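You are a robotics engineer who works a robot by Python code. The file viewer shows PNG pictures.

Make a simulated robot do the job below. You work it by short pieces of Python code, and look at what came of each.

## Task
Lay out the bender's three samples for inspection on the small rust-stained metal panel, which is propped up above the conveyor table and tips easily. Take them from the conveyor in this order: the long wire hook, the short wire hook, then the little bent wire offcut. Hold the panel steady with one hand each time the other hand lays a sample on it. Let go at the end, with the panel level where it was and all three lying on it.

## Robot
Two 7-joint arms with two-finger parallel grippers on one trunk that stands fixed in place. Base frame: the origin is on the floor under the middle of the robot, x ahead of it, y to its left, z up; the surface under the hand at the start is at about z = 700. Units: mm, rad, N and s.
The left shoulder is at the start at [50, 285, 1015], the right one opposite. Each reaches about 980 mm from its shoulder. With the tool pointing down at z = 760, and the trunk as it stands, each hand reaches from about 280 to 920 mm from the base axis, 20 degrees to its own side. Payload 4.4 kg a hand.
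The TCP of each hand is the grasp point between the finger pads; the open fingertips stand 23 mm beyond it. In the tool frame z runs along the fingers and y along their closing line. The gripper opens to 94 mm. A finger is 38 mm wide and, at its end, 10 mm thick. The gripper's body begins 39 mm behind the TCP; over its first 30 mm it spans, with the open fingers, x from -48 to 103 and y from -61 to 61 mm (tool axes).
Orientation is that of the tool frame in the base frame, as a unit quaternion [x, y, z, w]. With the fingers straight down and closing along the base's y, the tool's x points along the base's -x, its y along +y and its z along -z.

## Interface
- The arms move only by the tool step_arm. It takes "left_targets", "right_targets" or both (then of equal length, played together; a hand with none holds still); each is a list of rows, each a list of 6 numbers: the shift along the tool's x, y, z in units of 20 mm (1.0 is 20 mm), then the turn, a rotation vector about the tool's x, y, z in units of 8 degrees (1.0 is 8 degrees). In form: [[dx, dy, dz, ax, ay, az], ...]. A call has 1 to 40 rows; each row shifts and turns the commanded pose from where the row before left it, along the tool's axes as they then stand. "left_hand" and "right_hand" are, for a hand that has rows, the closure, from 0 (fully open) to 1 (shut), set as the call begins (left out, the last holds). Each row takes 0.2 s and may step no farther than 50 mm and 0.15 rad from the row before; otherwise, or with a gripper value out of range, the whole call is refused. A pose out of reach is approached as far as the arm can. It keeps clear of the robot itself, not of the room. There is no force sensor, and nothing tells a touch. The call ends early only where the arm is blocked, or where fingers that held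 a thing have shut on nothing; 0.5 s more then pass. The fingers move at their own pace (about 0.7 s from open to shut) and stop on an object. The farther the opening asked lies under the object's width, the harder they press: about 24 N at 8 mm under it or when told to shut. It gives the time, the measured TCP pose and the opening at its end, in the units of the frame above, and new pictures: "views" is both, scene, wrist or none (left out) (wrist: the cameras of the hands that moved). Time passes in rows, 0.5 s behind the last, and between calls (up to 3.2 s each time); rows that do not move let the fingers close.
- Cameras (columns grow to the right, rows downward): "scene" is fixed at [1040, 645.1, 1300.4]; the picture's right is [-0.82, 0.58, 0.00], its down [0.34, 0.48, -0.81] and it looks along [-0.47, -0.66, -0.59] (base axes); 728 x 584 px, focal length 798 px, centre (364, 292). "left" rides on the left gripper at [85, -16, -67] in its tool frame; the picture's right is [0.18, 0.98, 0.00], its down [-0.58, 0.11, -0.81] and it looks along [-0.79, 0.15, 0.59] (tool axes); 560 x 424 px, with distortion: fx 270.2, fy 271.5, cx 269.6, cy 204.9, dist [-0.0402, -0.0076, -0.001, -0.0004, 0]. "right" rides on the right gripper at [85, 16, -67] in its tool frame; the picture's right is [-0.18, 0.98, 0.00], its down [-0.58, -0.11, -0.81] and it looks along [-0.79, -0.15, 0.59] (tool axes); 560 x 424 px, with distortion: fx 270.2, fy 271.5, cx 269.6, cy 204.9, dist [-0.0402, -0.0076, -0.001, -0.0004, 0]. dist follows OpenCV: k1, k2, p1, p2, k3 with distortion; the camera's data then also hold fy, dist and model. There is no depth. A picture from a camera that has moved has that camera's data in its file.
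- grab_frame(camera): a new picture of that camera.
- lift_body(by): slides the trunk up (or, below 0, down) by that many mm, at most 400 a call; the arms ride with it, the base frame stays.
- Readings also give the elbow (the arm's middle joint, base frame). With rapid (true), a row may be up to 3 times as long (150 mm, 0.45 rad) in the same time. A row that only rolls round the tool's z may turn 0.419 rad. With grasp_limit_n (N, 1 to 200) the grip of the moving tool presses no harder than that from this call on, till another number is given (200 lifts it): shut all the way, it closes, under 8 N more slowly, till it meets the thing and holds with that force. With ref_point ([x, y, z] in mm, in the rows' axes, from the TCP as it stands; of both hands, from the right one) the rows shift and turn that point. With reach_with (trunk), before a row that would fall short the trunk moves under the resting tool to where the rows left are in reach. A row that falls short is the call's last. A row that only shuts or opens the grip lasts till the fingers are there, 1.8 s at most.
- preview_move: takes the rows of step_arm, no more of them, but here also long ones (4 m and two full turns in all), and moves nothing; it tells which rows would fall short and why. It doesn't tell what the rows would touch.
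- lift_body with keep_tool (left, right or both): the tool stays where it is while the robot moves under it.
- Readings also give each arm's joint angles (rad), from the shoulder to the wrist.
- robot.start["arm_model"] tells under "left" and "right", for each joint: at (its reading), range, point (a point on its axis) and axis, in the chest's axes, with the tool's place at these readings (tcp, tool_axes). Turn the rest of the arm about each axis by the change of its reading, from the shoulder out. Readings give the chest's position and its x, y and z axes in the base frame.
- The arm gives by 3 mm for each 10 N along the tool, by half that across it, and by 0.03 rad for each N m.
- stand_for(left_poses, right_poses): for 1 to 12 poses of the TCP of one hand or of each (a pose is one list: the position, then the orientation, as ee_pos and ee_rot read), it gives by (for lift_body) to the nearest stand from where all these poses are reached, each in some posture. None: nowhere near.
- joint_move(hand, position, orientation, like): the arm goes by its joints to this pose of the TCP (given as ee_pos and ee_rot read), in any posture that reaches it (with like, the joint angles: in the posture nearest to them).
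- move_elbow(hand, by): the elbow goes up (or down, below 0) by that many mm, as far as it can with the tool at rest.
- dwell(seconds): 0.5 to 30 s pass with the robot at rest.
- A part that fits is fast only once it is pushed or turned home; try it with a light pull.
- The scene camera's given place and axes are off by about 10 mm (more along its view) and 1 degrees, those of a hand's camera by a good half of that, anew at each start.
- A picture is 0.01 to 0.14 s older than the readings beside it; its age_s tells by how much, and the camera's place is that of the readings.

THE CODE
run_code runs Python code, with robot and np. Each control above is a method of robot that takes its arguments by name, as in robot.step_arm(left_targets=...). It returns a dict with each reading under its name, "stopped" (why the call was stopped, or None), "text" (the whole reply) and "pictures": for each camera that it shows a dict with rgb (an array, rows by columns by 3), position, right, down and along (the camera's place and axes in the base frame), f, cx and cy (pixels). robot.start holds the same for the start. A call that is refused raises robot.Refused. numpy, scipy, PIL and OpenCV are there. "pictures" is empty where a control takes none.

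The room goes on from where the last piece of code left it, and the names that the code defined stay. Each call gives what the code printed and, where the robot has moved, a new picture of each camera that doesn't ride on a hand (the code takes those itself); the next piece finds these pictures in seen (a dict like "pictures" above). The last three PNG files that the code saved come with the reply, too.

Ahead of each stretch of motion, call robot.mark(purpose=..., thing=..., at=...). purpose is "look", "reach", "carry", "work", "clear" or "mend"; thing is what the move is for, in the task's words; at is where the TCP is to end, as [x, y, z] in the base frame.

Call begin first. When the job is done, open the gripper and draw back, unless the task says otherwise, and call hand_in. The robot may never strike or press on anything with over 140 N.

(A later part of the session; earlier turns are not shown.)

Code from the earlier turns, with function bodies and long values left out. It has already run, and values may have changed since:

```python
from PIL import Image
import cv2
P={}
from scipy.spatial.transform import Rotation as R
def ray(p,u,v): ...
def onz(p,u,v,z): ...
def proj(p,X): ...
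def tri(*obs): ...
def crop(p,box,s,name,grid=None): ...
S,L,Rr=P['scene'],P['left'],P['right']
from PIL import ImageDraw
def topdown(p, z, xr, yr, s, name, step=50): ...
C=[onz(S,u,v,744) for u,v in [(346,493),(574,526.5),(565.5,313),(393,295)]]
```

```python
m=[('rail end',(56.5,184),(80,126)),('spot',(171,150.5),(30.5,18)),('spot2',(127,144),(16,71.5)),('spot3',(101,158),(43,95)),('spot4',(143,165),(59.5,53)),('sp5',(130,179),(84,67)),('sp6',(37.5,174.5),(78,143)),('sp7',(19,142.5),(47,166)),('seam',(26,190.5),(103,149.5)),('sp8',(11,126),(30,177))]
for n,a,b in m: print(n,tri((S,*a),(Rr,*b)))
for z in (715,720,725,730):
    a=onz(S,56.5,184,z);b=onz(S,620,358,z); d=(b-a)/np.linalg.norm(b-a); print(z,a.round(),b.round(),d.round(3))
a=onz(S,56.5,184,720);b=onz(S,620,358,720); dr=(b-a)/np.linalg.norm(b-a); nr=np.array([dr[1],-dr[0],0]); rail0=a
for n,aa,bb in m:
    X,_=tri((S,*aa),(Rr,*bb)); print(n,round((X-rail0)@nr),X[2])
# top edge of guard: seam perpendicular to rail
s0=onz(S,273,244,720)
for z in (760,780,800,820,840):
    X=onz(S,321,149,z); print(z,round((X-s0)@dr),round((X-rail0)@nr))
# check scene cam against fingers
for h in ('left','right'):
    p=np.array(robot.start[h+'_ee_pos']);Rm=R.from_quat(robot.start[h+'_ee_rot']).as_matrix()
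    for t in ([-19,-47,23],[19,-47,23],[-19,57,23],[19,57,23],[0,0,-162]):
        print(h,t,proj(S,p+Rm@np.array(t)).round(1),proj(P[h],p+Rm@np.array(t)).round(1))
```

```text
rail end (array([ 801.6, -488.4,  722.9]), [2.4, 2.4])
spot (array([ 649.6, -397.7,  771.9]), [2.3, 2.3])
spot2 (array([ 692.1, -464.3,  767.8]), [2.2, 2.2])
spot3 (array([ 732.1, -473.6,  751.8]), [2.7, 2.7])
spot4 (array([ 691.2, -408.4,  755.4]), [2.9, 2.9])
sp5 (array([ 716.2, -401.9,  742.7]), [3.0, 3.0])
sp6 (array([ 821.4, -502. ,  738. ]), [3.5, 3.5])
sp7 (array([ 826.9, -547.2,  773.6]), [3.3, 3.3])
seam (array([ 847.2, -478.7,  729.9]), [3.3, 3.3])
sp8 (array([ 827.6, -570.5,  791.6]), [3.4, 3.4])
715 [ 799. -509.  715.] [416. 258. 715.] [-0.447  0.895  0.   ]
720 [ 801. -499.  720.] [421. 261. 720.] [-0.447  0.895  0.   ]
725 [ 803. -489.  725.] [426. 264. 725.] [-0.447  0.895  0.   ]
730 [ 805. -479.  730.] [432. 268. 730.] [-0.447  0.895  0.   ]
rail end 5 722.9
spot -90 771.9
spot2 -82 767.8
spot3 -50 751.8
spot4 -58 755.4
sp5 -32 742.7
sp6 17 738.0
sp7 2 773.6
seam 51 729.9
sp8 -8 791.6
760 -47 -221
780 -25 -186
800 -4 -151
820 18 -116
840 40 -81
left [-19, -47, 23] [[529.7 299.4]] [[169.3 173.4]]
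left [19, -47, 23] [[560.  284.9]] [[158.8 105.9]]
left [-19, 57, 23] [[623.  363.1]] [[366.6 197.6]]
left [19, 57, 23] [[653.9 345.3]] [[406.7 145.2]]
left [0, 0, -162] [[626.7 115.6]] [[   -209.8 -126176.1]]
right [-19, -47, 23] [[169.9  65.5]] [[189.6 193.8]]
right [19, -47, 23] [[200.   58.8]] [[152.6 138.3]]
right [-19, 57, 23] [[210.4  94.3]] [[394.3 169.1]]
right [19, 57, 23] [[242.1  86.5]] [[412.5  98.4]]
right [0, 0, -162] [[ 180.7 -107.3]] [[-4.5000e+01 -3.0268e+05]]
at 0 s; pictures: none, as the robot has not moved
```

```python
from scipy.spatial.transform import Slerp, RotationSpline
from scipy.interpolate import PchipInterpolator
R0=R.from_quat([0,1,0,0])
def ori(yaw,tilt=0,pitch=0):
    return R.from_euler('z',yaw,degrees=True)*R0*R.from_euler('x',tilt,degrees=True)*R.from_euler('y',pitch,degrees=True)
cmd={'left':(np.array([575.5,315.1,903.0]),R0),'right':(np.array([687.1,-168.7,991.7]),R0)}
def path(h,wps,n,ease=True,start=None):
    p0,r0=start or cmd[h]
    ps=np.array([p0]+[np.array(w[0],float) for w in wps]); rs=R.concatenate([r0]+[w[1] for w in wps])
    seg=[max(np.linalg.norm(ps[i+1]-ps[i]),200*(rs[i].inv()*rs[i+1]).magnitude(),1e-3)*(wps[i][2] if len(wps[i])>2 else 1) for i in range(len(wps))]
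    s=np.r_[0,np.cumsum(seg)];s/=s[-1]
    t=np.arange(1,n+1)/n
    if ease: t=0.35*t+0.65*(3*t*t-2*t**3)
    t=np.clip(t,0,1)
    return PchipInterpolator(s,ps)(t),Slerp(s,rs)(t)
def rows(h,pp,start=None):
    p,r=start or cmd[h];out=[]
    for q,rq in zip(*pp):
        out.append([float(v) for v in np.r_[r.inv().apply(q-p)/20,np.degrees((r.inv()*rq).as_rotvec())/8]]);p,r=q,rq
    return out
LOG=[]
def go(n,left=None,right=None,lw=None,rw=None,views='both',preview=False,ease=True,**kw):
    a={};ends={}
    for h,w,wd in (('left',left,lw),('right',right,rw)):
        if w is None: continue
        if len(w)==0: w=[cmd[h]]
        pp=path(h,w,n,ease);a[h+'_targets']=rows(h,pp);ends[h]=(pp[0][-1],pp[1][-1])
        A=np.array(a[h+'_targets']); print(h,'max step mm/rad',round(20*np.linalg.norm(A[:,:3],axis=1).max(),1),round(np.radians(8*np.linalg.norm(A[:,3:],axis=1).max()),3))
        if wd is not None and not preview: a[h+'_hand']=float(np.clip(1-wd/94,0,1))
    if preview:
        print(robot.preview_move(**a)['text']);return
    r=robot.step_arm(views=views,**a,**kw); cmd.update(ends); LOG.append(r)
    print('t',r['t'],'stopped',r['stopped'],'chest',r['chest position'])
    for h in ('left','right'):
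        e=(R.from_quat(r[h+'_ee_rot'])*cmd[h][1].inv()).as_rotvec()
        print(h,r[h+'_ee_pos'],'err',(np.array(r[h+'_ee_pos'])-cmd[h][0]).round(1),np.degrees(e).round(2),'w',r[h+'_width'],'elbow',r[h+'_elbow'],r[h+'_joint angles'])
    return r
def save(p,name,s=2):
    Image.fromarray(p['rgb']).resize((p['rgb'].shape[1]*s,p['rgb'].shape[0]*s),Image.LANCZOS).save(name)
print(ori(45,70).as_matrix().round(2))
# body width from hand camera
pl=np.array([575,314.6,903])
for uv in [(44,255),(477,286)]:
    print(R0.inv().apply(onz(L,*uv,903+39)-pl))
go(16,left=[([520,335,830],ori(25,38)),([492,348,755],ori(45,70))],right=[([770,-60,830],ori(48.6)),([778,-30,724],ori(48.6))],preview=True)
print(robot.stand_for(left_poses=[[542,294,743]+list(ori(45,70).as_quat())],right_poses=[[778,-30,724]+list(ori(48.6).as_quat()),[795,-50,724]+list(ori(45).as_quat()),[750,92,724]+list(ori(-43).as_quat()),[590,250,770]+list(ori(45).as_quat()),[775,-25,745]+list(ori(48.6,-25).as_quat())])['text'])
```

```text
[[-0.71 -0.24  0.66]
 [-0.71  0.24 -0.66]
 [ 0.   -0.94 -0.34]]
[ 16.8224804 -59.6637193 -39.       ]
[ 17.4164561   62.90598226 -39.        ]
left max step mm/rad 14.1 0.119
right max step mm/rad 26.0 0.106
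right hand would fall short: row 9, 10, 11, 12, 13, 15 (row 9: joint 7 at its end (1 is at the shoulder); short by 22.0 mm and 0.087 rad; another posture of the arm reaches the last pose; with reach_with the robot looks for a place from which the rows are in reach)
by: None
at 0 s; pictures: scene
```

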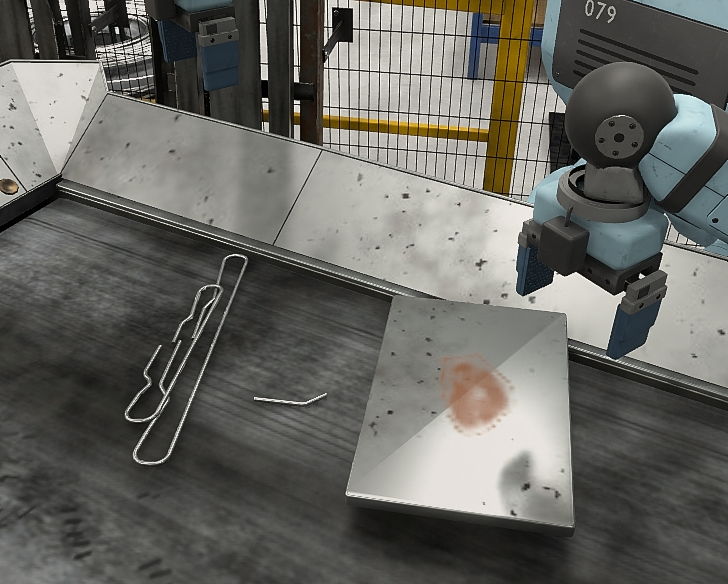

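```python
from scipy.optimize import least_squares
AM=robot.start['arm_model']
def fk(h,q,chest=(0,0,1015)):
    M=AM[h];Rm=np.eye(3);t=np.zeros(3);pts=[]
    for i in range(7):
        p=np.array(M['point'][i]);pts.append(Rm@p+t+chest)
        Ri=R.from_rotvec(np.array(M['axis'][i])/np.linalg.norm(M['axis'][i])*(q[i]-M['at'][i])).as_matrix()
        t=t+Rm@(p-Ri@p);Rm=Rm@Ri
    return Rm@np.array(M['tcp'])+t+chest,R.from_matrix(Rm@np.array(M['tool_axes']).T),pts
def ik(h,p,r,q0,chest=(0,0,1015),ez=None):
    lo,hi=np.array(AM[h]['range']).T
    def f(q):
        P_,R_,pts=fk(h,q,chest)
        return np.r_[P_-p,200*(R_*r.inv()).as_rotvec(),0.5*(q-q0),0 if ez is None else 0.03*(pts[3][2]-ez)]
    s=least_squares(f,np.clip(q0,lo+1e-3,hi-1e-3),bounds=(lo,hi),max_nfev=60)
    return s.x,np.linalg.norm(s.fun[:6]),fk(h,s.x,chest)[2][3]
qR=np.array(AM['right']['at']);qL=np.array(AM['left']['at'])
tests=[('long',[778,-30,724],48.6,0),('long tilt+',[778,-30,740],48.6,25),('long tilt-',[778,-30,740],48.6,-25),('short',[795,-50,724],45,0),('off',[750,92,724],-43,0),('place',[590,250,770],45,0),('place2',[630,210,770],45,0)]
for cz in (1015,930):
  for dy in (0,-180):
    for n,p,y,t in tests:
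        if n=='off': r=ori(y,t)
        else: r=ori(y+dy,t if dy==0 else -t)
        q0=qR.copy()
        if dy: q0[6]+=2.3
        q,e,el=ik('right',np.array(p,float),r,q0,(0,0,cz)); print(cz,dy,n,q.round(2),round(e,1),el.round())
for ez in (800,880,950,1050):
    q,e,el=ik('left',np.array([542,294,744.]),ori(45,65),qL,ez=ez);print(q.round(2),round(e,1),el.round())
```

```text
1015 0 long [ 1.5   0.09 -1.81  0.93 -1.57  1.28 -3.  ] 37.1 [ 469. -301.  980.]
1015 0 long tilt+ [ 1.48  0.03 -1.77  0.93 -1.97  1.4  -3.  ] 0.0 [ 468. -279.  972.]
1015 0 long tilt- [ 1.32  0.13 -1.34  0.88 -1.57  1.5  -3.  ] 70.7 [ 456. -321.  914.]
1015 0 short [ 1.49  0.09 -1.8   0.87 -1.57  1.28 -3.  ] 37.4 [ 468. -305.  977.]
1015 0 off [ 1.35 -0.25 -1.44  0.49 -1.84  1.47 -1.65] 0.0 [ 443. -161.  931.]
1015 0 place [ 1.38 -0.37 -1.5   0.84 -1.79  1.55 -2.72] 0.0 [ 428. -116.  944.]
1015 0 place2 [ 1.39 -0.3  -1.49  0.83 -1.79  1.55 -2.8 ] 0.0 [ 439. -142.  945.]
1015 -180 long [ 1.35  0.01 -1.44  0.72 -1.81  1.49 -0.15] 0.0 [ 460. -271.  925.]
1015 -180 long tilt+ [ 1.41  0.04 -1.62  0.93 -2.11  1.46  0.11] 0.0 [ 465. -282.  945.]
1015 -180 long tilt- [ 1.36 -0.13 -1.25  0.29 -1.57  1.66 -0.45] 0.0 [ 457. -213.  935.]
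1015 -180 short [ 1.36  0.   -1.43  0.63 -1.81  1.48 -0.16] 0.0 [ 461. -267.  928.]
1015 -180 off [ 1.37 -0.25 -1.49  0.49 -1.78  1.46 -1.65] 0.0 [ 444. -162.  935.]
1015 -180 place [ 1.36 -0.37 -1.47  0.84 -1.83  1.57  0.41] 0.0 [ 427. -116.  938.]
1015 -180 place2 [ 1.37 -0.3  -1.46  0.83 -1.82  1.56  0.33] 0.0 [ 438. -141.  939.]
930 0 long [ 1.57  0.11 -1.7   0.97 -1.57  1.42 -3.  ] 35.3 [ 470. -313.  927.]
930 0 long tilt+ [ 1.67  0.04 -1.89  0.98 -1.76  1.41 -3.  ] 0.0 [ 469. -282.  963.]
930 0 long tilt- [ 1.37  0.12 -1.21  0.88 -1.57  1.65 -3.  ] 61.3 [ 462. -318.  854.]
930 0 short [ 1.56  0.12 -1.69  0.91 -1.57  1.42 -3.  ] 35.2 [ 469. -315.  925.]
930 0 off [ 1.45 -0.21 -1.4   0.59 -1.8   1.58 -1.6 ] 0.0 [ 454. -178.  885.]
930 0 place [ 1.5  -0.36 -1.43  0.87 -1.73  1.65 -2.7 ] 0.0 [ 435. -118.  903.]
930 0 place2 [ 1.5  -0.29 -1.43  0.86 -1.73  1.65 -2.79] 0.0 [ 445. -144.  904.]
930 -180 long [ 1.44  0.04 -1.4   0.79 -1.77  1.6  -0.12] 0.0 [ 468. -283.  880.]
930 -180 long tilt+ [ 1.51  0.06 -1.57  0.98 -2.05  1.57  0.08] 0.0 [ 470. -291.  904.]
930 -180 long tilt- [ 1.45 -0.05 -1.27  0.45 -1.49  1.74 -0.33] 0.0 [ 466. -244.  885.]
930 -180 short [ 1.45  0.04 -1.4   0.71 -1.77  1.59 -0.12] 0.0 [ 468. -281.  883.]
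930 -180 off [ 1.47 -0.21 -1.45  0.59 -1.74  1.57 -1.6 ] 0.0 [ 455. -179.  891.]
930 -180 place [ 1.48 -0.36 -1.41  0.87 -1.76  1.66  0.43] 0.0 [ 434. -118.  899.]
930 -180 place2 [ 1.49 -0.3  -1.4   0.86 -1.76  1.66  0.35] 0.0 [ 445. -144.  900.]
[ 0.23  1.03 -0.51  2.07  1.18 -0.5   1.37] 0.0 [119. 639. 799.]
[ 0.57  1.19 -0.96  2.07  1.06 -0.29  1.63] 0.0 [151. 669. 878.]
[ 1.04  1.25 -1.51  2.07  0.64 -0.16  2.16] 0.0 [181. 677. 940.]
[ 1.39  1.23 -1.92  2.07 -0.13 -0.12  3.  ] 0.2 [203. 675. 980.]
at 0 s; pictures: none, as the robot has not moved
```

```python
def ndist(X): return (X[0]-423)*0.895+(X[1]-262)*0.447
def sim(h,wps,n,q):
    pp=path(h,wps,n)
    for p,r in zip(*pp):
        q,e,el=ik(h,p,r,q); print(p.round(),q.round(2),round(e,1),el.round(),round(ndist(el)))
sim('left',[([520,335,830],ori(25,35)),([492,348,760],ori(45,65)),([542,294,744],ori(45,65))],10,qL)
topdown(L,700,(300,1400),(-200,1200),0.8,'a.png',100)
go(26,left=[([520,335,830],ori(25,35)),([492,348,760],ori(45,65)),([542,294,744],ori(45,65))],right=[([770,-50,850],ori(-110)),([778,-30,780],ori(-131.4)),([778,-30,724],ori(-131.4))],preview=True)
print(robot.stand_for(left_poses=[[542,294,743]+list(ori(45,65).as_quat())],right_poses=[[778,-30,724]+list(ori(-131.4).as_quat()),[795,-50,724]+list(ori(-135).as_quat()),[750,92,724]+list(ori(-43).as_quat()),[590,250,770]+list(ori(-135).as_quat())])['text'])
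```

```text
[567. 318. 895.] [ 1.07  0.85 -0.81  1.87  1.39 -1.94  0.92] 0.0 [310. 591. 890.] 46
[555. 322. 881.] [ 0.98  0.91 -0.75  1.93  1.43 -1.82  0.99] 0.0 [282. 607. 878.] 29
[540. 327. 862.] [ 0.85  0.98 -0.66  1.99  1.47 -1.64  1.06] 0.0 [244. 627. 866.] 3
[526. 333. 840.] [ 0.68  1.07 -0.57  2.05  1.51 -1.41  1.12] 0.0 [196. 648. 860.] -31
[512. 338. 815.] [ 0.46  1.16 -0.48  2.11  1.52 -1.1   1.15] 0.0 [144. 666. 865.] -69
[499. 344. 786.] [ 0.2   1.24 -0.39  2.15  1.5  -0.73  1.17] 0.0 [ 97. 680. 879.] -105
[492. 348. 764.] [-0.01  1.25 -0.32  2.16  1.45 -0.43  1.2 ] 0.0 [ 68. 682. 878.] -130
[501. 338. 752.] [ 0.    1.18 -0.33  2.15  1.37 -0.41  1.23] 0.0 [ 69. 671. 849.] -134
[524. 313. 746.] [ 0.11  1.05 -0.39  2.11  1.25 -0.51  1.29] 0.0 [ 92. 647. 804.] -124
[542. 294. 744.] [ 0.18  0.97 -0.43  2.07  1.18 -0.56  1.33] 0.0 [112. 628. 779.] -115
left max step mm/rad 13.8 0.089
right max step mm/rad 22.5 0.131
every row is in reach
by: None
at 0 s; pictures: scene, a.png
```

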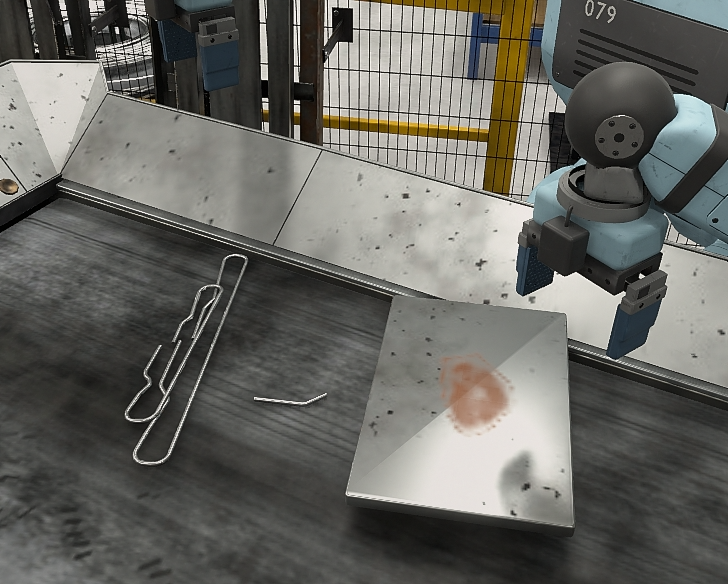

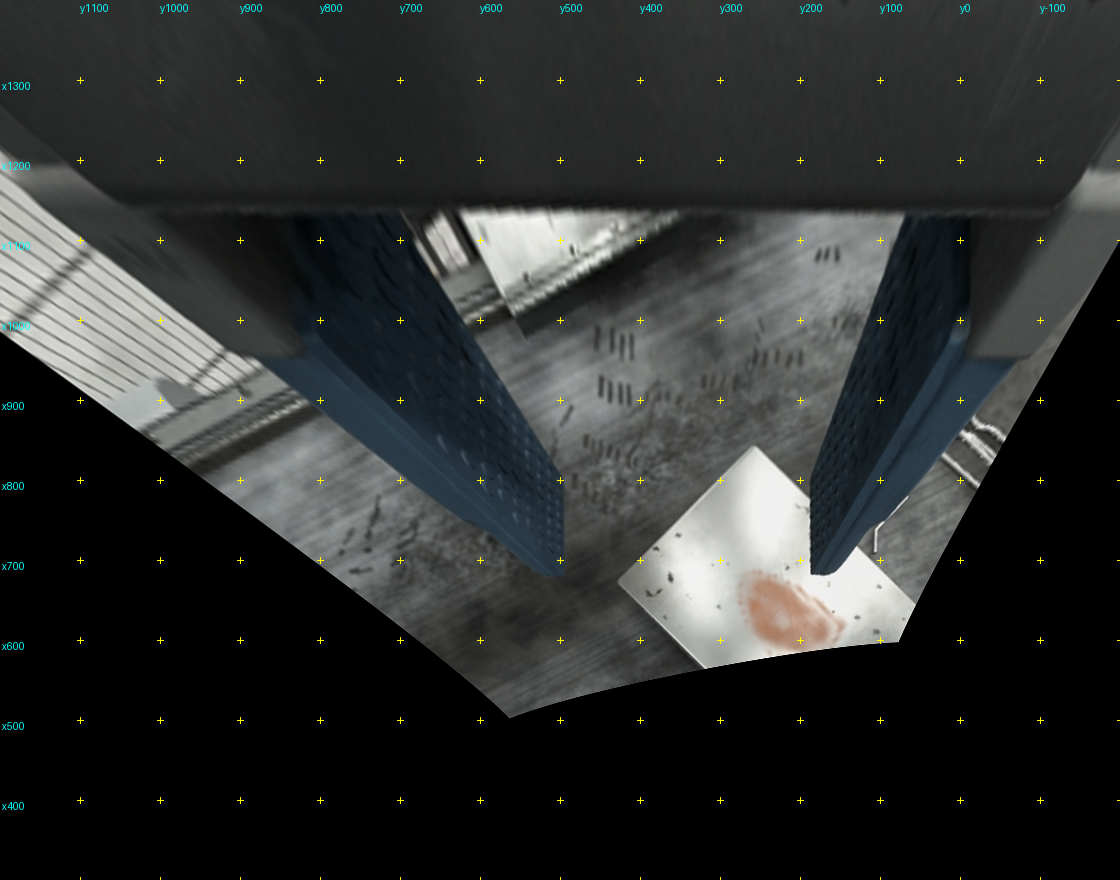

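```python
robot.mark(purpose='reach',thing='rust-stained metal panel',at=[548,302,744])
r=go(10,left=[([512,345,825],ori(33,44))],lw=44)
L1=r['pictures']['left'];rL1=r
save(L1,'a.png')
```

```text
left max step mm/rad 13.8 0.125
t 2.5 stopped None chest [-0.4, 1.0, 1015.3]
left [511.7, 344.8, 826.5] err [-0.3 -0.2  1.5] [ 0.09 -0.23  0.18] w 43.6 elbow [133.7, 680.5, 914.9] [0.576, 1.283, -0.648, 2.124, 1.581, -0.918, 1.215]
right [686.2, -168.4, 992.1] err [-0.9  0.3  0.4] [ 0.    0.   -0.11] w 94.1 elbow [436.2, -452.1, 1030.0] [1.595, 0.459, -1.265, 1.361, -1.616, 1.885, -2.243]
at 2 s; pictures: scene, a.png
```

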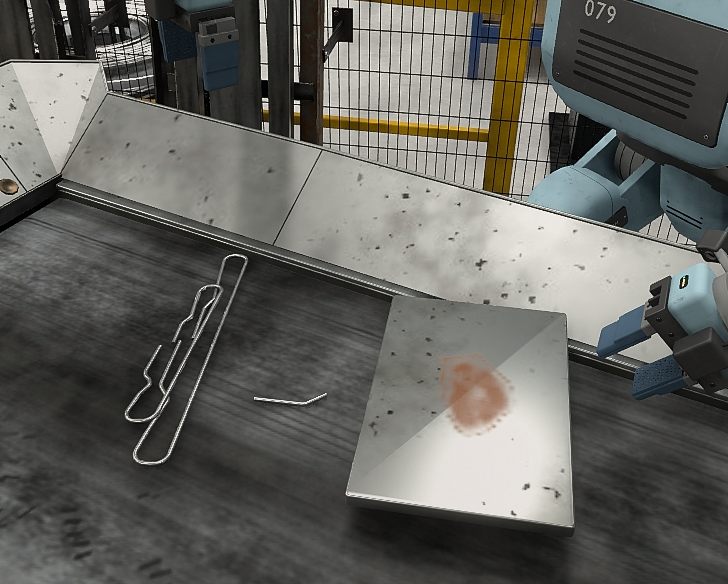

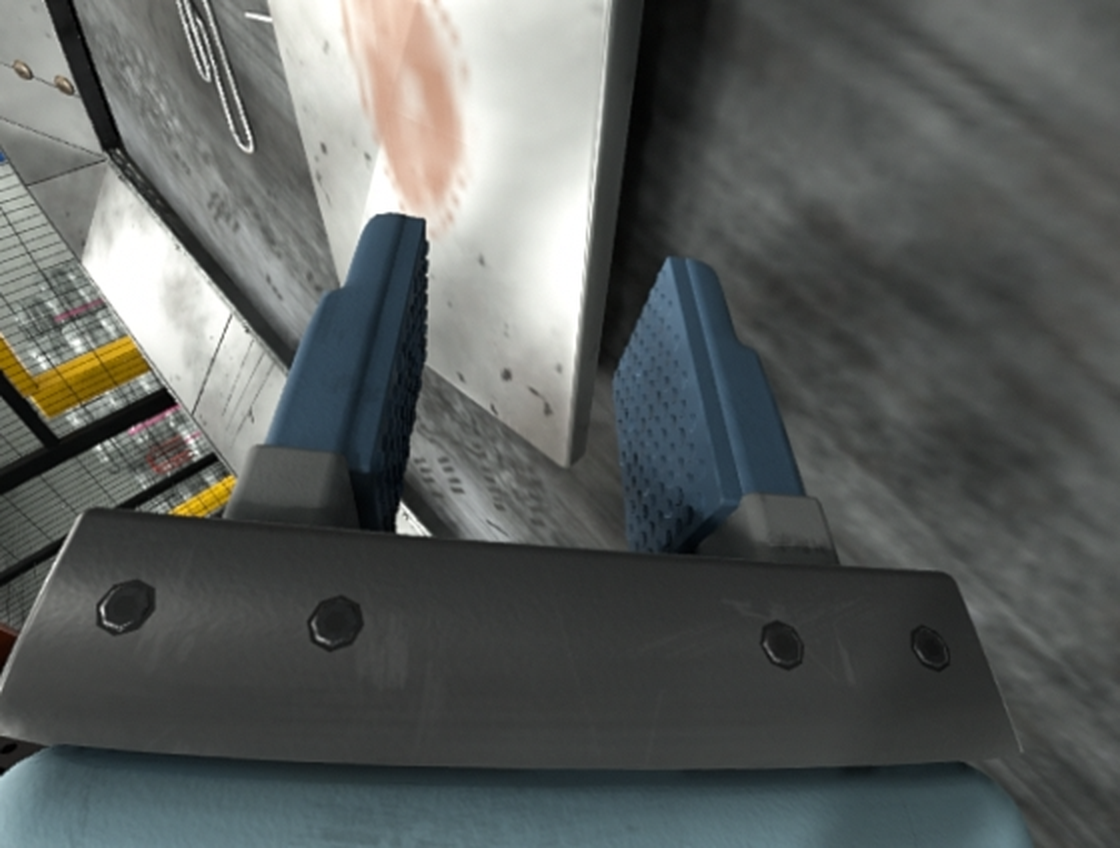

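```python
S1=seen['scene']
crop(L1,(140,0,400,260),5,'a.png',20)
crop(L,(20,0,440,230),3,'b.png',20)
crop(S1,(560,220,728,420),6,'c.png',20)
```

```text
at 2 s; pictures: a.png, b.png, c.png
```

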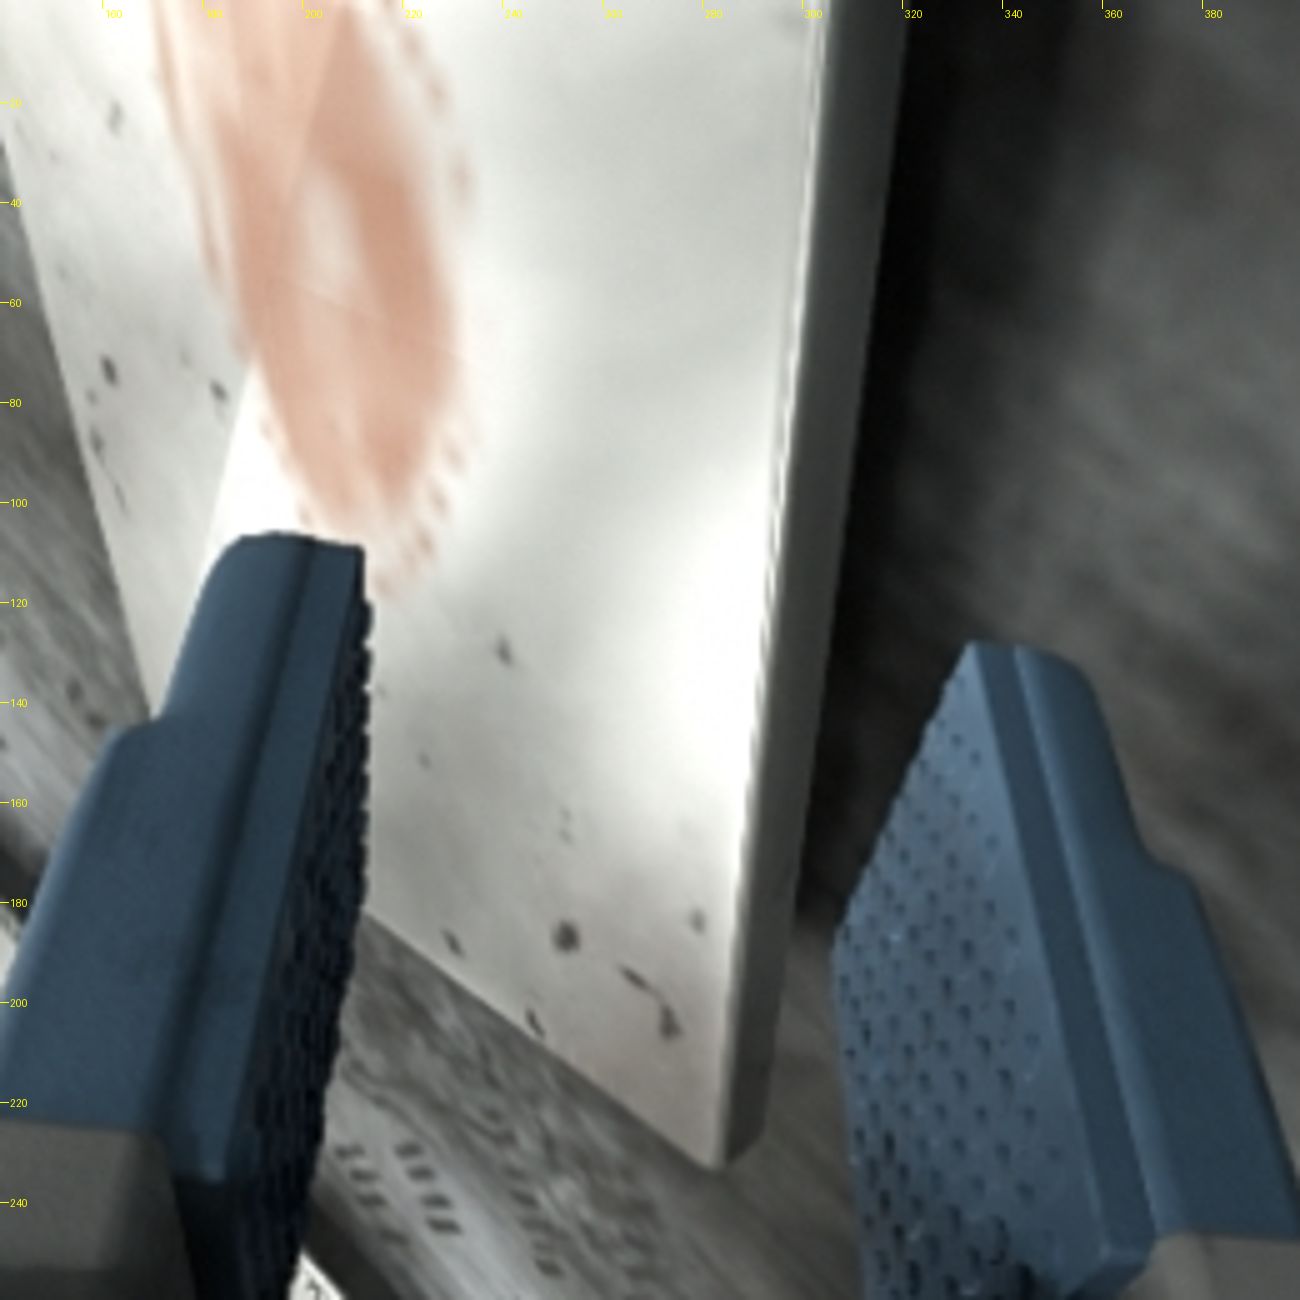

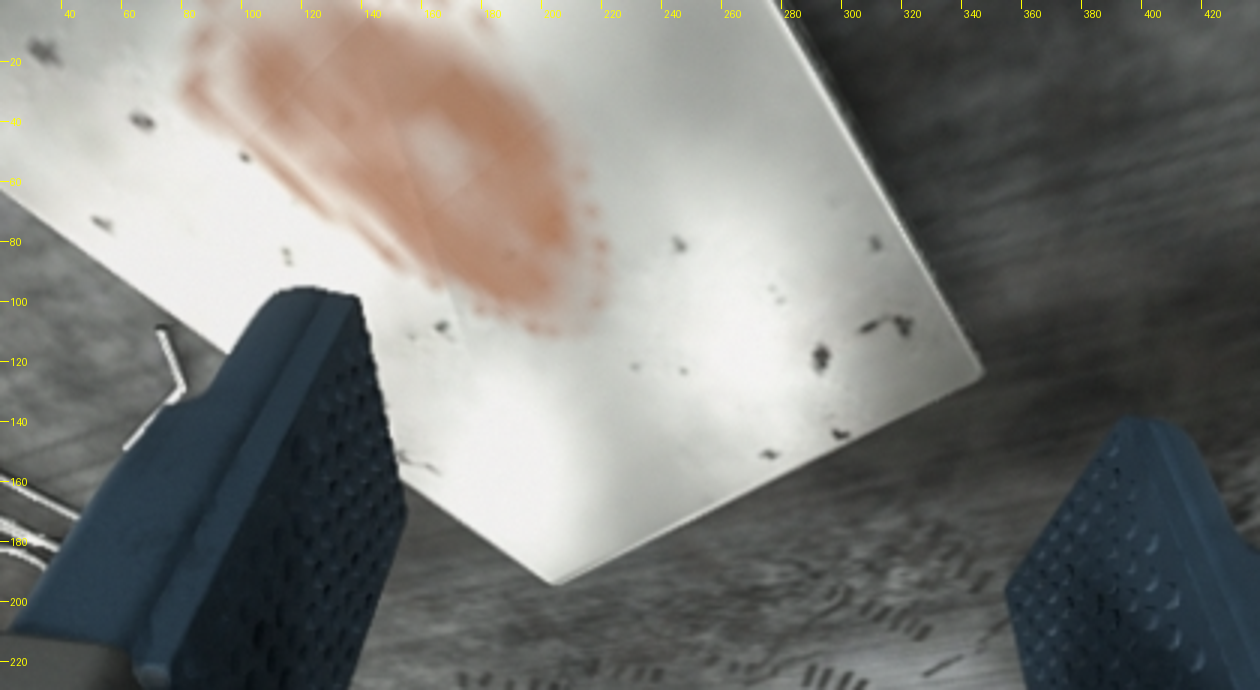

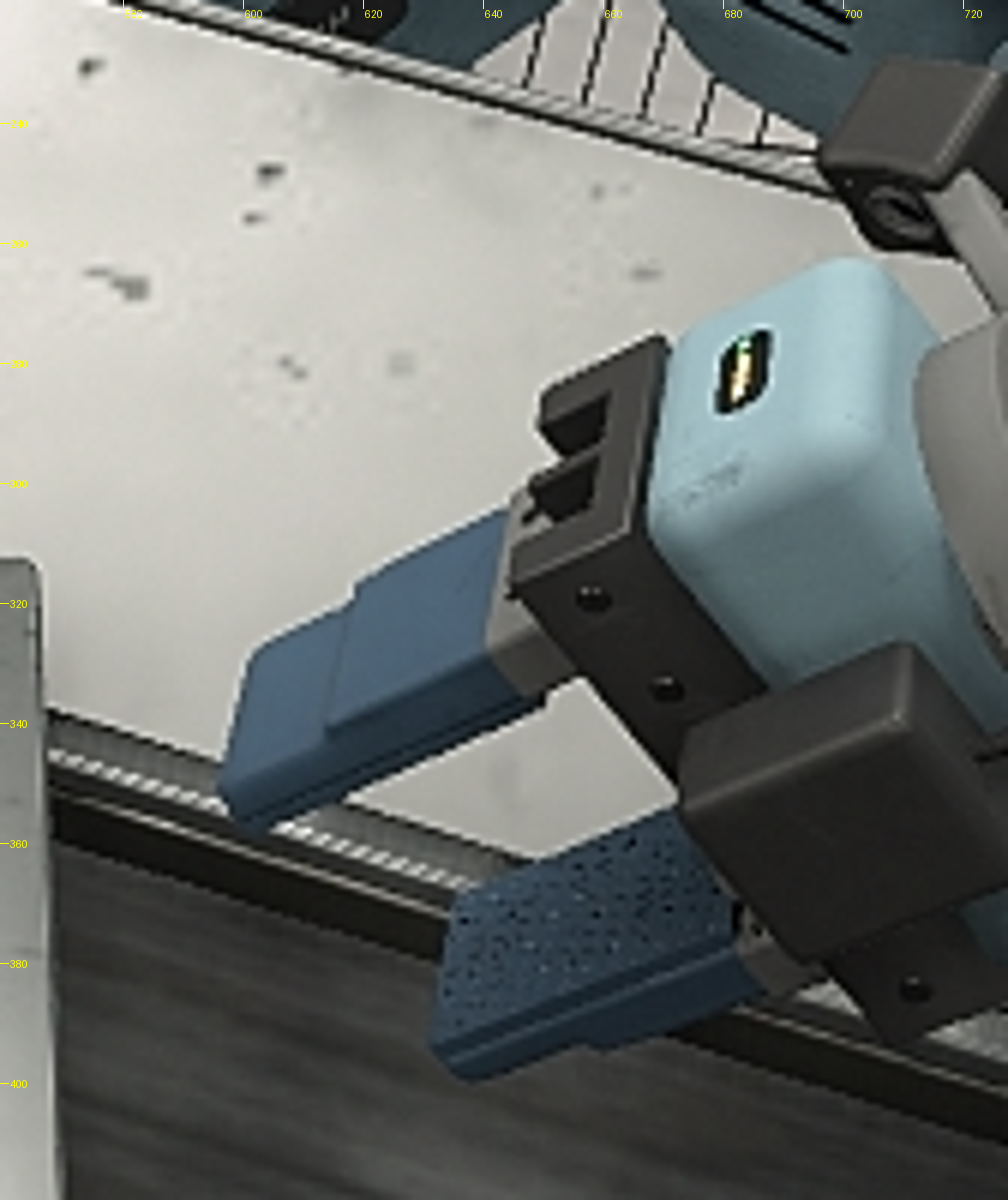

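```python
def cc(x0,y0,s,d): return {k:(x0+v[0]/s-.5,y0+v[1]/s-.5) for k,v in d.items()}
def camR(p):
    M=np.stack([p['right'],p['down'],p['along']],1);return R.from_matrix(M)
MOUNT={}
for h,sg in (('left',-1),('right',1)):
    MOUNT[h]=(np.array([85,16*sg,-67.]),R.from_matrix(np.array([[-.184*sg,.983,0],[-.5817,-.1088*sg,-.806],[-.7923,-.1484*sg,.5918]]).T))
def toolpose(h,p):
    Rt=camR(p)*MOUNT[h][1].inv(); return p['position']-Rt.apply(MOUNT[h][0]),Rt
V={'S':('scene',S),'L0':('left',L),'L1':('left',L1),'R0':('right',Rr)}
O={}
O['S']=cc(320,270,4,dict(A=(824,866),B=(949,897),C=(970,802),D=(773,972),E=(656,934),F=(770,678),G=(455,571),H=(281,569),I=(476,396),J=(436,337),K=(433,278),M=(292,336),N=(905,873)))
O['S'].update(cc(100,230,5,dict(o1=(772,842),o2=(1025,866),o3=(1133,820),h1=(303,577),h2=(368,558),h3=(402,552),h4=(466,540))))
O['S'].update({n:a for n,a,b in m})
O['L0']=cc(20,0,3,dict(A=(821,356),B=(903,326),C=(875,243),E=(769,454),D=(840,434),F=(680,245),G=(442,327),I=(245,157),J=(142,121),K=(42,52),M=(102,223),N=(867,328),o3=(161,329),o2=(183,388)))
O['L1']=cc(140,0,5,dict(A=(566,936),B=(668,1022),C=(698,920),D=(535,1021),E=(452,942),F=(504,651),G=(219,392),H=(110,371),N=(633,977)))
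O['R0']=cc(280,0,6,dict(o1=(1176,162),h1=(483,488),h2=(516,431),h3=(512,387),h4=(540,319)))
O['R0'].update({n:b for n,a,b in m})
# finger obs: (viewing view, pose view, sx, y, uv)
FO=[('L0','L0',1,-47,(138.5,99)),('L0','L0',-1,-47,(155,170)),('L0','L0',1,47,(393,139.5)),('L0','L0',-1,47,(355,196)),
('L1','L1',1,-21.8,(212,109)),('L1','L1',1,21.8,(333.5,128)),('L1','L1',-1,21.8,(306,188)),
('S','L0',-1,-47,(522.5,295)),('S','L0',1,-47,(552,281)),('S','L1',-1,21.8,(631,394)),('S','L1',1,21.8,(635,370)),('S','L1',-1,-21.8,(601,358.5)),
('R0','R0',1,-47,(146.5,138.5)),('R0','R0',-1,-47,(183.5,191)),('R0','R0',1,47,(380,99)),('R0','R0',-1,47,(370.5,163)),('S','R0',-1,-47,(166.5,61.5)),('S','R0',1,-47,(196,55.5))]
PANELPTS=set('ABCDEFGHIJKMN')
def BA(verbose=True):
    names=sorted({k for v in O for k in O[v] if sum(k in O[w] for w in O)>1}); vs=[v for v in V if v!='S']
    X0=np.array([tri(*[(V[v][1],*O[v][k]) for v in O if k in O[v]])[0] for k in names])
    nb=21+6*len(vs)
    def cams(x):
        out={};tp={}
        for v,(c,p) in V.items():
            d=x[{'scene':0,'left':6,'right':12}[c]:][:6]
            if c=='scene': pos=p['position']+d[:3];Rc=camR(p)*R.from_rotvec(np.radians(d[3:]))
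            else:
                e=x[21+6*vs.index(v):][:6];t,Rt=toolpose(c,p);t=t+e[:3];Rt=R.from_rotvec(np.radians(e[3:]))*Rt;tp[v]=(t,Rt)
                pos=t+Rt.apply(MOUNT[c][0]+d[:3]);Rc=Rt*MOUNT[c][1]*R.from_rotvec(np.radians(d[3:]))
            M=Rc.as_matrix();out[v]=dict(p,position=pos,right=M[:,0],down=M[:,1],along=M[:,2])
        return out,tp
    def f(x,rep=False):
        cs,tp=cams(x);X=x[nb:].reshape(-1,3);res=[]
        for v in O:
            ks=[k for k in O[v] if k in names]
            e=proj(cs[v],X[[names.index(k) for k in ks]])-np.array([O[v][k] for k in ks]);res.append(e.ravel()/0.6)
            if rep: print(v,'rms',np.sqrt((e**2).mean()).round(2),[(k,d.round(1)) for k,d in zip(ks,e) if np.abs(d).max()>1.2])
        for v,w,sx,y,uv in FO:
            e=proj(cs[v],tp[w][0]+tp[w][1].apply([sx*x[18],y,x[19]]))[0]-uv;res.append(e/1.3)
            if rep and np.abs(e).max()>2: print('finger',v,w,sx,y,e.round(1))
        res+=[x[0:3]/10,x[3:6]/1,x[6:9]/5,x[9:12]/.6,x[12:15]/5,x[15:18]/.6,[(x[18]-18)/1.5,(x[19]-22.7)/.4],(x[21:nb].reshape(-1,6)/[.7,.7,.7,.12,.12,.12]).ravel()]
        res.append([(X[i,2]-x[20])/.4 for i,k in enumerate(names) if k in PANELPTS])
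        return np.concatenate(res)
    x0=np.r_[np.zeros(18),18,23,744,np.zeros(6*len(vs)),X0.ravel()]
    s=least_squares(f,x0,loss='soft_l1',f_scale=2,x_scale='jac');x=s.x
    sd=np.sqrt(np.diag(np.linalg.inv(s.jac.T@s.jac)))
    f(x,True);print('scene',x[:6].round(2),'\nleft',x[6:12].round(2),'\nright',x[12:18].round(2),'\nfinger',x[18:20].round(1),'panel z',x[20].round(1),'+-',sd[20].round(1))
    X=dict(zip(names,x[nb:].reshape(-1,3)))
    if verbose: print({k:v.round(1).tolist() for k,v in X.items()})
    global CAL;CAL=x[:18].copy()
    return cams(x)[0],X
def fix(c,p):
    d=CAL[{'scene':0,'left':6,'right':12}[c]:][:6]
    if c=='scene': pos=p['position']+d[:3];Rc=camR(p)*R.from_rotvec(np.radians(d[3:]))
    else:
        t,Rt=toolpose(c,p);pos=t+Rt.apply(MOUNT[c][0]+d[:3]);Rc=Rt*MOUNT[c][1]*R.from_rotvec(np.radians(d[3:]))
    M=Rc.as_matrix();return dict(p,position=pos,right=M[:,0],down=M[:,1],along=M[:,2])
CS,X=BA()
zp=X['A'][2]
C=np.array([onz(CS['S'],u,v,zp) for u,v in [(345.5,493.5),(574,526.5),(565.5,313),(393,295)]]);print(C.round(1),C.mean(0))
print([onz(CS['L1'],u,v,zp).round(1) for u,v in [(305,0),(284,233)]])
for z in (zp-10,zp-12,zp-14): print([onz(CS['L1'],u,v,z).round(1) for u,v in [(321,0),(292,226)]])
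```

```text
S rms 0.16 []
L0 rms 0.14 []
L1 rms 0.19 []
R0 rms 0.15 []
finger R0 R0 -1 47 [-0.4  2.8]
scene [-6.2   5.22  5.27 -0.56 -0.21 -0.37] 
left [-8.83  4.03  6.94  0.38 -0.42 -0.05] 
right [-4.42  1.23 -0.04  0.18 -0.07  0.35] 
finger [17.7 22.8] panel z 745.4 +- 0.9
{'A': [648.9, 351.9, 745.3], 'B': [633.0, 373.8, 745.5], 'C': [609.4, 357.6, 745.5], 'D': [678.2, 366.3, 745.2], 'E': [692.0, 344.1, 745.2], 'F': [620.2, 303.9, 745.4], 'G': [659.3, 234.7, 745.4], 'H': [693.9, 210.1, 745.4], 'I': [614.9, 188.2, 745.4], 'J': [609.0, 163.9, 745.4], 'K': [594.5, 144.2, 745.5], 'M': [640.0, 141.6, 745.4], 'N': [636.0, 363.5, 745.4], 'h1': [822.5, -63.7, 701.8], 'h2': [808.3, -58.0, 704.7], 'h3': [799.7, -59.0, 701.8], 'h4': [785.6, -54.2, 702.0], 'o1': [774.3, 73.8, 700.1], 'o2': [735.3, 114.9, 704.2], 'o3': [708.4, 115.5, 703.3], 'rail end': [804.5, -488.9, 714.2], 'seam': [850.5, -478.8, 721.8], 'sp5': [718.5, -401.6, 734.7], 'sp6': [824.5, -502.5, 729.6], 'sp7': [830.0, -548.2, 765.4], 'sp8': [830.8, -571.6, 783.4], 'spot': [651.2, -398.4, 763.6], 'spot2': [694.3, -465.5, 759.3], 'spot3': [734.5, -474.4, 743.3], 'spot4': [693.3, -408.5, 747.3]}
[[784.9 267.9 745.3]
 [645.9 406.6 745.3]
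 [436.9 197.3 745.3]
 [577.8  58.5 745.3]] [611.38220118 232.58215058 745.33168111]
[array([515.4, 275.1, 745.3]), array([641.9, 404.6, 745.3])]
[array([513.7, 277.3, 735.3]), array([638.9, 403.4, 735.3])]
[array([514.9, 276.5, 733.3]), array([641.9, 404.4, 733.3])]
[array([516.1, 275.8, 731.3]), array([644.8, 405.5, 731.3])]
at 2 s; pictures: none, as the robot has not moved
```

```python
ua=np.array([np.cos(np.radians(45.3)),np.sin(np.radians(45.3)),0]); ui=np.array([ua[1],-ua[0],0]); Z=np.array([0,0,1.])
Em=np.array([541.4,301.9,0])
r=go(7,left=[(Em+8*ua-45*ui+750*Z,ori(45.3,65))])
L2=r['pictures']['left'];rL2=r
save(L2,'a.png'); crop(L2,(140,40,400,300),5,'b.png',20)
print(ndist(r['left_elbow']))
```

```text
left max step mm/rad 14.2 0.08
t 4.4 stopped None chest [-0.5, 1.1, 1015.3]
left [515.0, 339.9, 751.8] err [-0.   0.7  1.8] [-0.01 -0.07 -0.06] w 43.6 elbow [101.4, 680.8, 894.8] [0.272, 1.285, -0.663, 2.107, 1.388, -0.278, 1.295]
right [686.2, -168.4, 992.2] err [-0.9  0.3  0.5] [ 0.    0.   -0.11] w 94.1 elbow [436.2, -452.1, 1030.0] [1.595, 0.459, -1.265, 1.361, -1.616, 1.885, -2.243]
-100.62840000000006
at 4 s; pictures: scene, a.png, b.png
```

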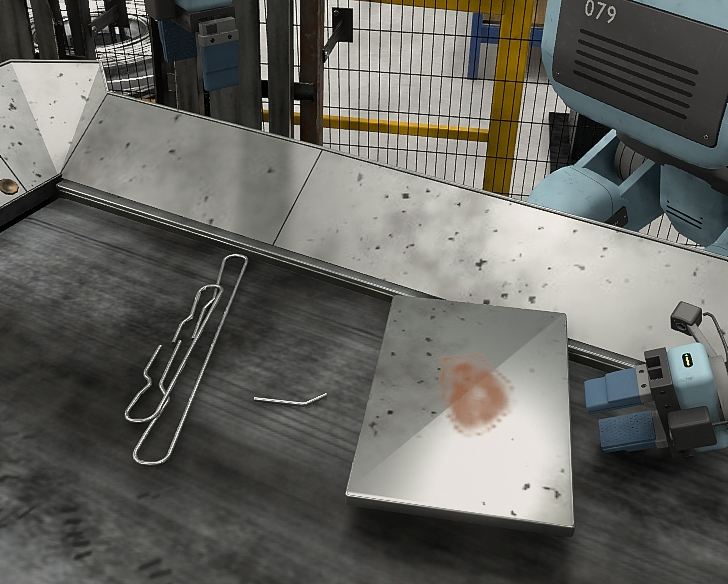

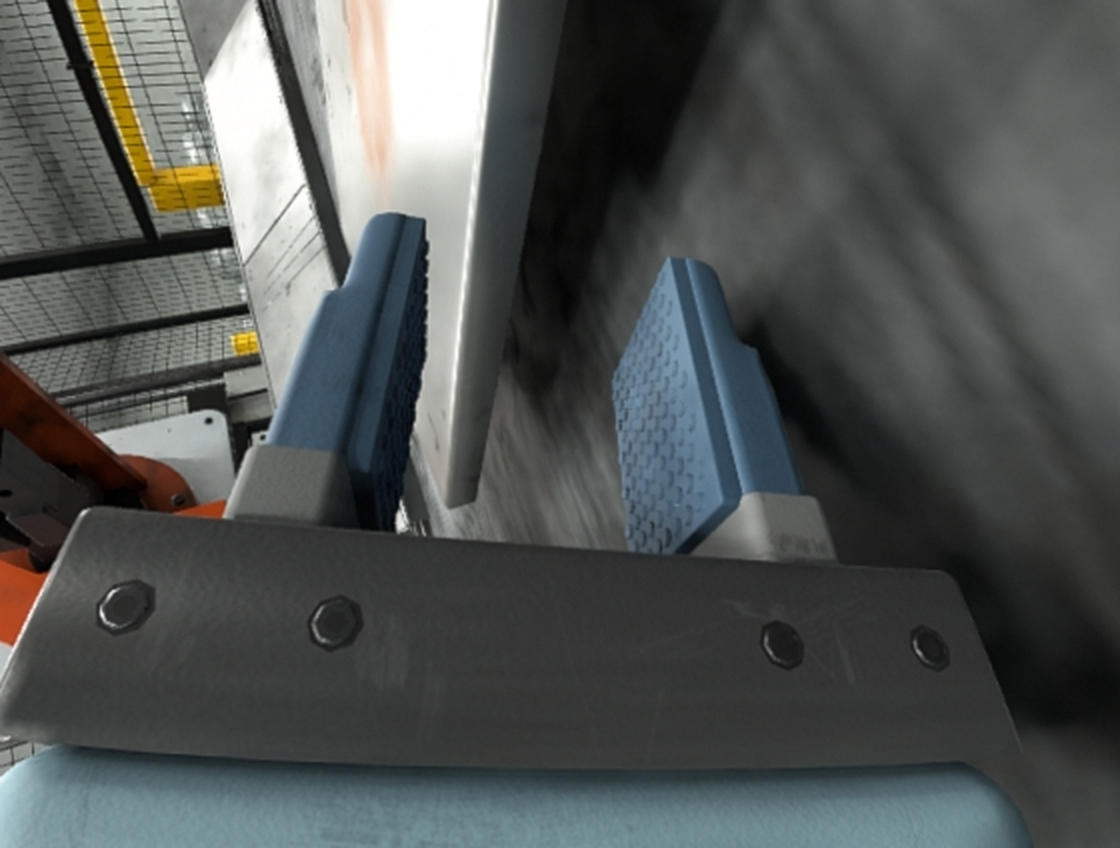

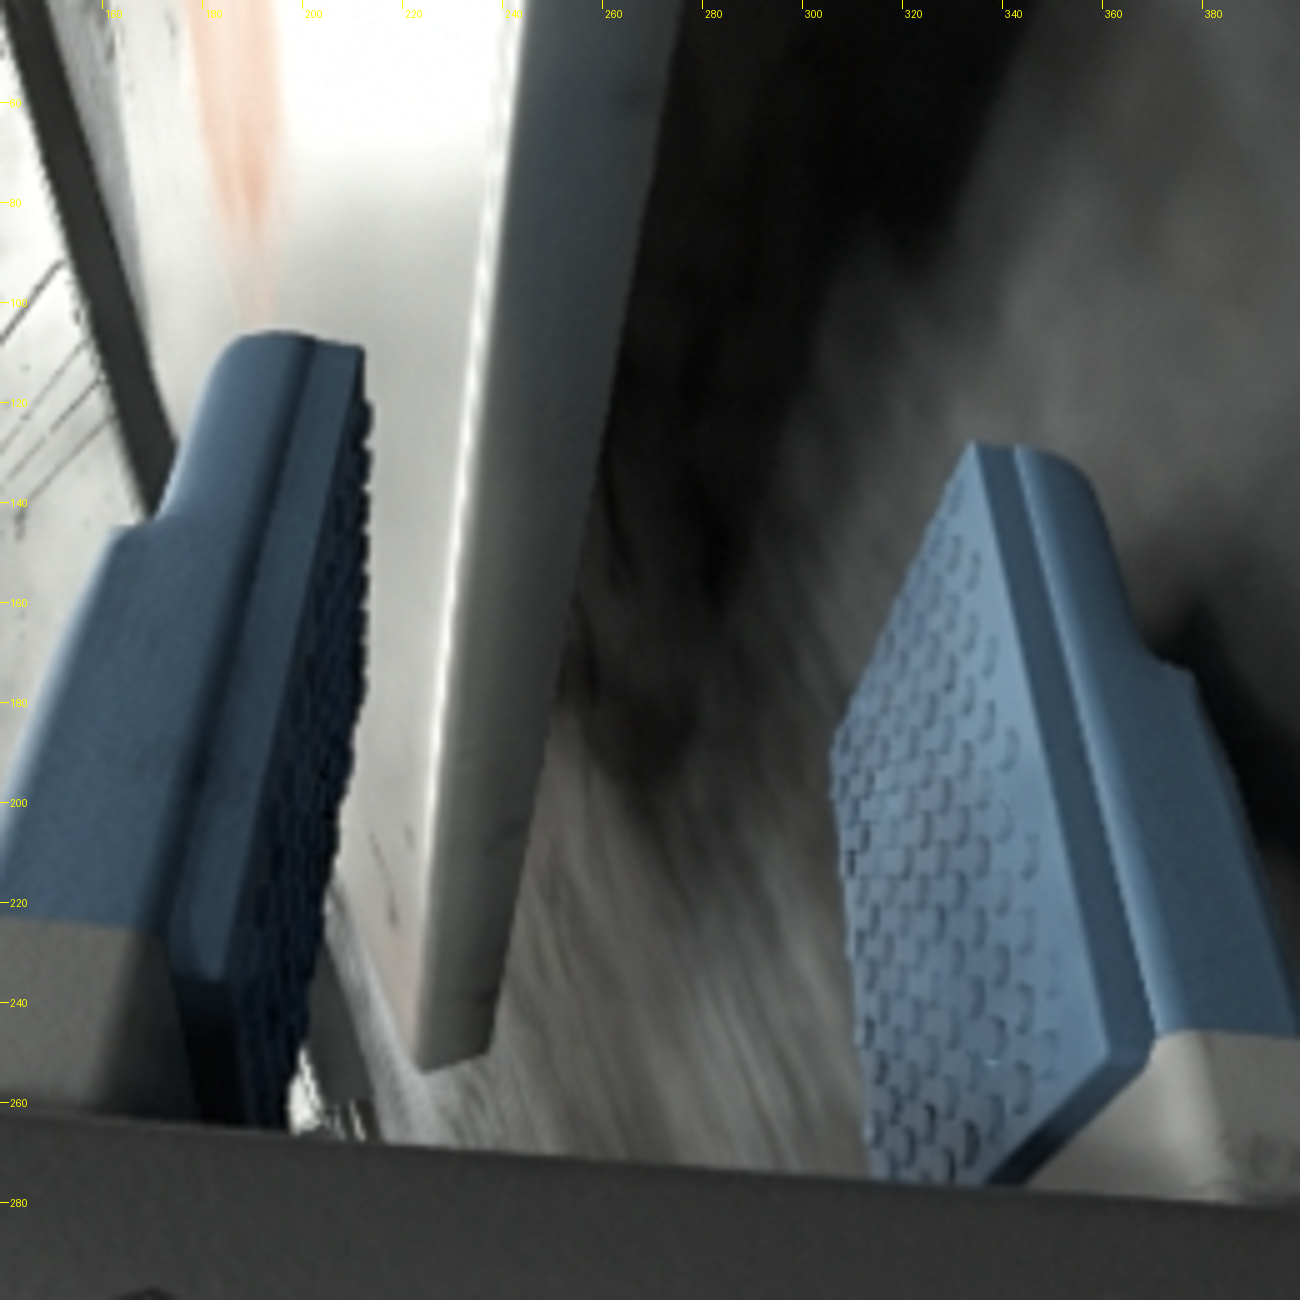

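```python
L2c=fix('left',L2); print(toolpose('left',L2)[0],toolpose('left',L1)[0],toolpose('left',L)[0])
def lineplane(p,a,b):
    o,d1=ray(p,*a);_,d2=ray(p,*b);n=np.cross(d1,d2);return o,n/np.linalg.norm(n)
def hit(p,uv,pl):
    o,d=ray(p,*uv);return o+d*((pl[0]-o)@pl[1])/(d@pl[1])
def loc(X): return np.round([(X-Em)@ua,(X-Em)@ui,X[2]],1)
top1=lineplane(CS['L1'],(304,0),(283.5,233)); bot1=lineplane(CS['L1'],(321,0),(292,226)); top0=lineplane(CS['L0'],(277,0),(347.5,123.5))
for uv in [(243.5,40),(222.5,253)]: print('top',loc(hit(L2c,uv,top1)),loc(hit(L2c,uv,top0)))
for uv in [(276.5,40),(237,249.5)]: print('bot',loc(hit(L2c,uv,bot1)),loc(hit(L2c,uv,(Em,ui))))
print(proj(L2c,[X['A'],X['B'],X['C'],X['N']]))
crop(L2,(195,180,255,265),12,'a.png',10)
```

```text
[514.69815311 339.20171555 751.12435028] [511.57329939 345.29442571 825.85071432] [574.98553098 314.62482921 902.98758045]
top [-26.    0.8 745.5] [-26.    0.8 745.5]
top [138.3  -1.4 746.9] [1.428e+02 6.000e-01 7.461e+02]
bot [-2.650e+01 -6.000e-01  7.329e+02] [-26.2  -0.  732.5]
bot [141.5  -0.9 733.7] [143.6   0.  733.1]
[[208.84274386 193.2348665 ]
 [218.79032695 222.15794767]
 [222.40820976 206.78558362]
 [215.34333195 209.0671421 ]]
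at 4 s; pictures: a.png
```

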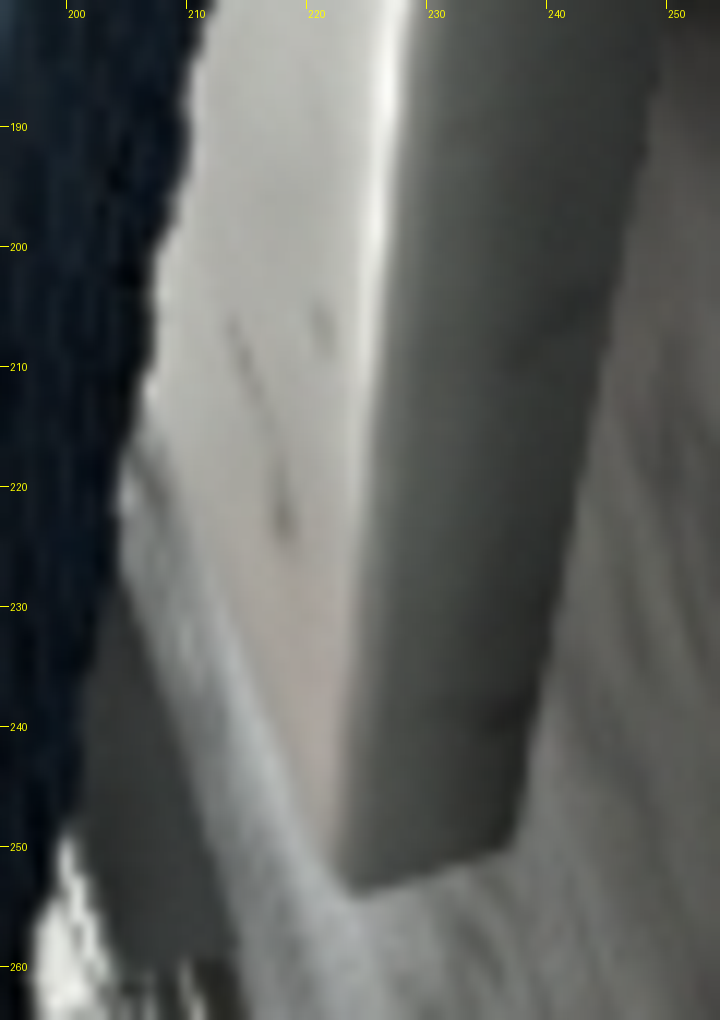

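```python
PL=Em+8*ua-5.1*ui+745.2*Z
robot.mark(purpose='reach',thing='rust-stained metal panel',at=PL.round().tolist())
r=go(6,left=[(Em+8*ua-25*ui+746.5*Z,ori(45.3,65)),(PL,ori(45.3,65))],lw=36)
L3=r['pictures']['left'];save(L3,'a.png')
print(toolpose('left',L3)[0])
crop(r['pictures']['scene'],(500,290,728,480),5,'b.png',20)
```

```text
left max step mm/rad 8.6 0.0
t 5.9 stopped None chest [-0.4, 1.1, 1015.3]
left [544.2, 310.2, 746.1] err [ 0.8 -1.   0.9] [-0.01 -0.07 -0.06] w 35.6 elbow [126.5, 661.8, 843.0] [0.335, 1.14, -0.661, 2.058, 1.243, -0.389, 1.386]
right [686.3, -168.3, 992.1] err [-0.8  0.4  0.4] [ 0.    0.   -0.11] w 94.1 elbow [436.2, -452.1, 1030.0] [1.597, 0.459, -1.265, 1.361, -1.616, 1.885, -2.243]
[543.68108772 310.79830207 746.48341748]
at 6 s; pictures: scene, a.png, b.png
```

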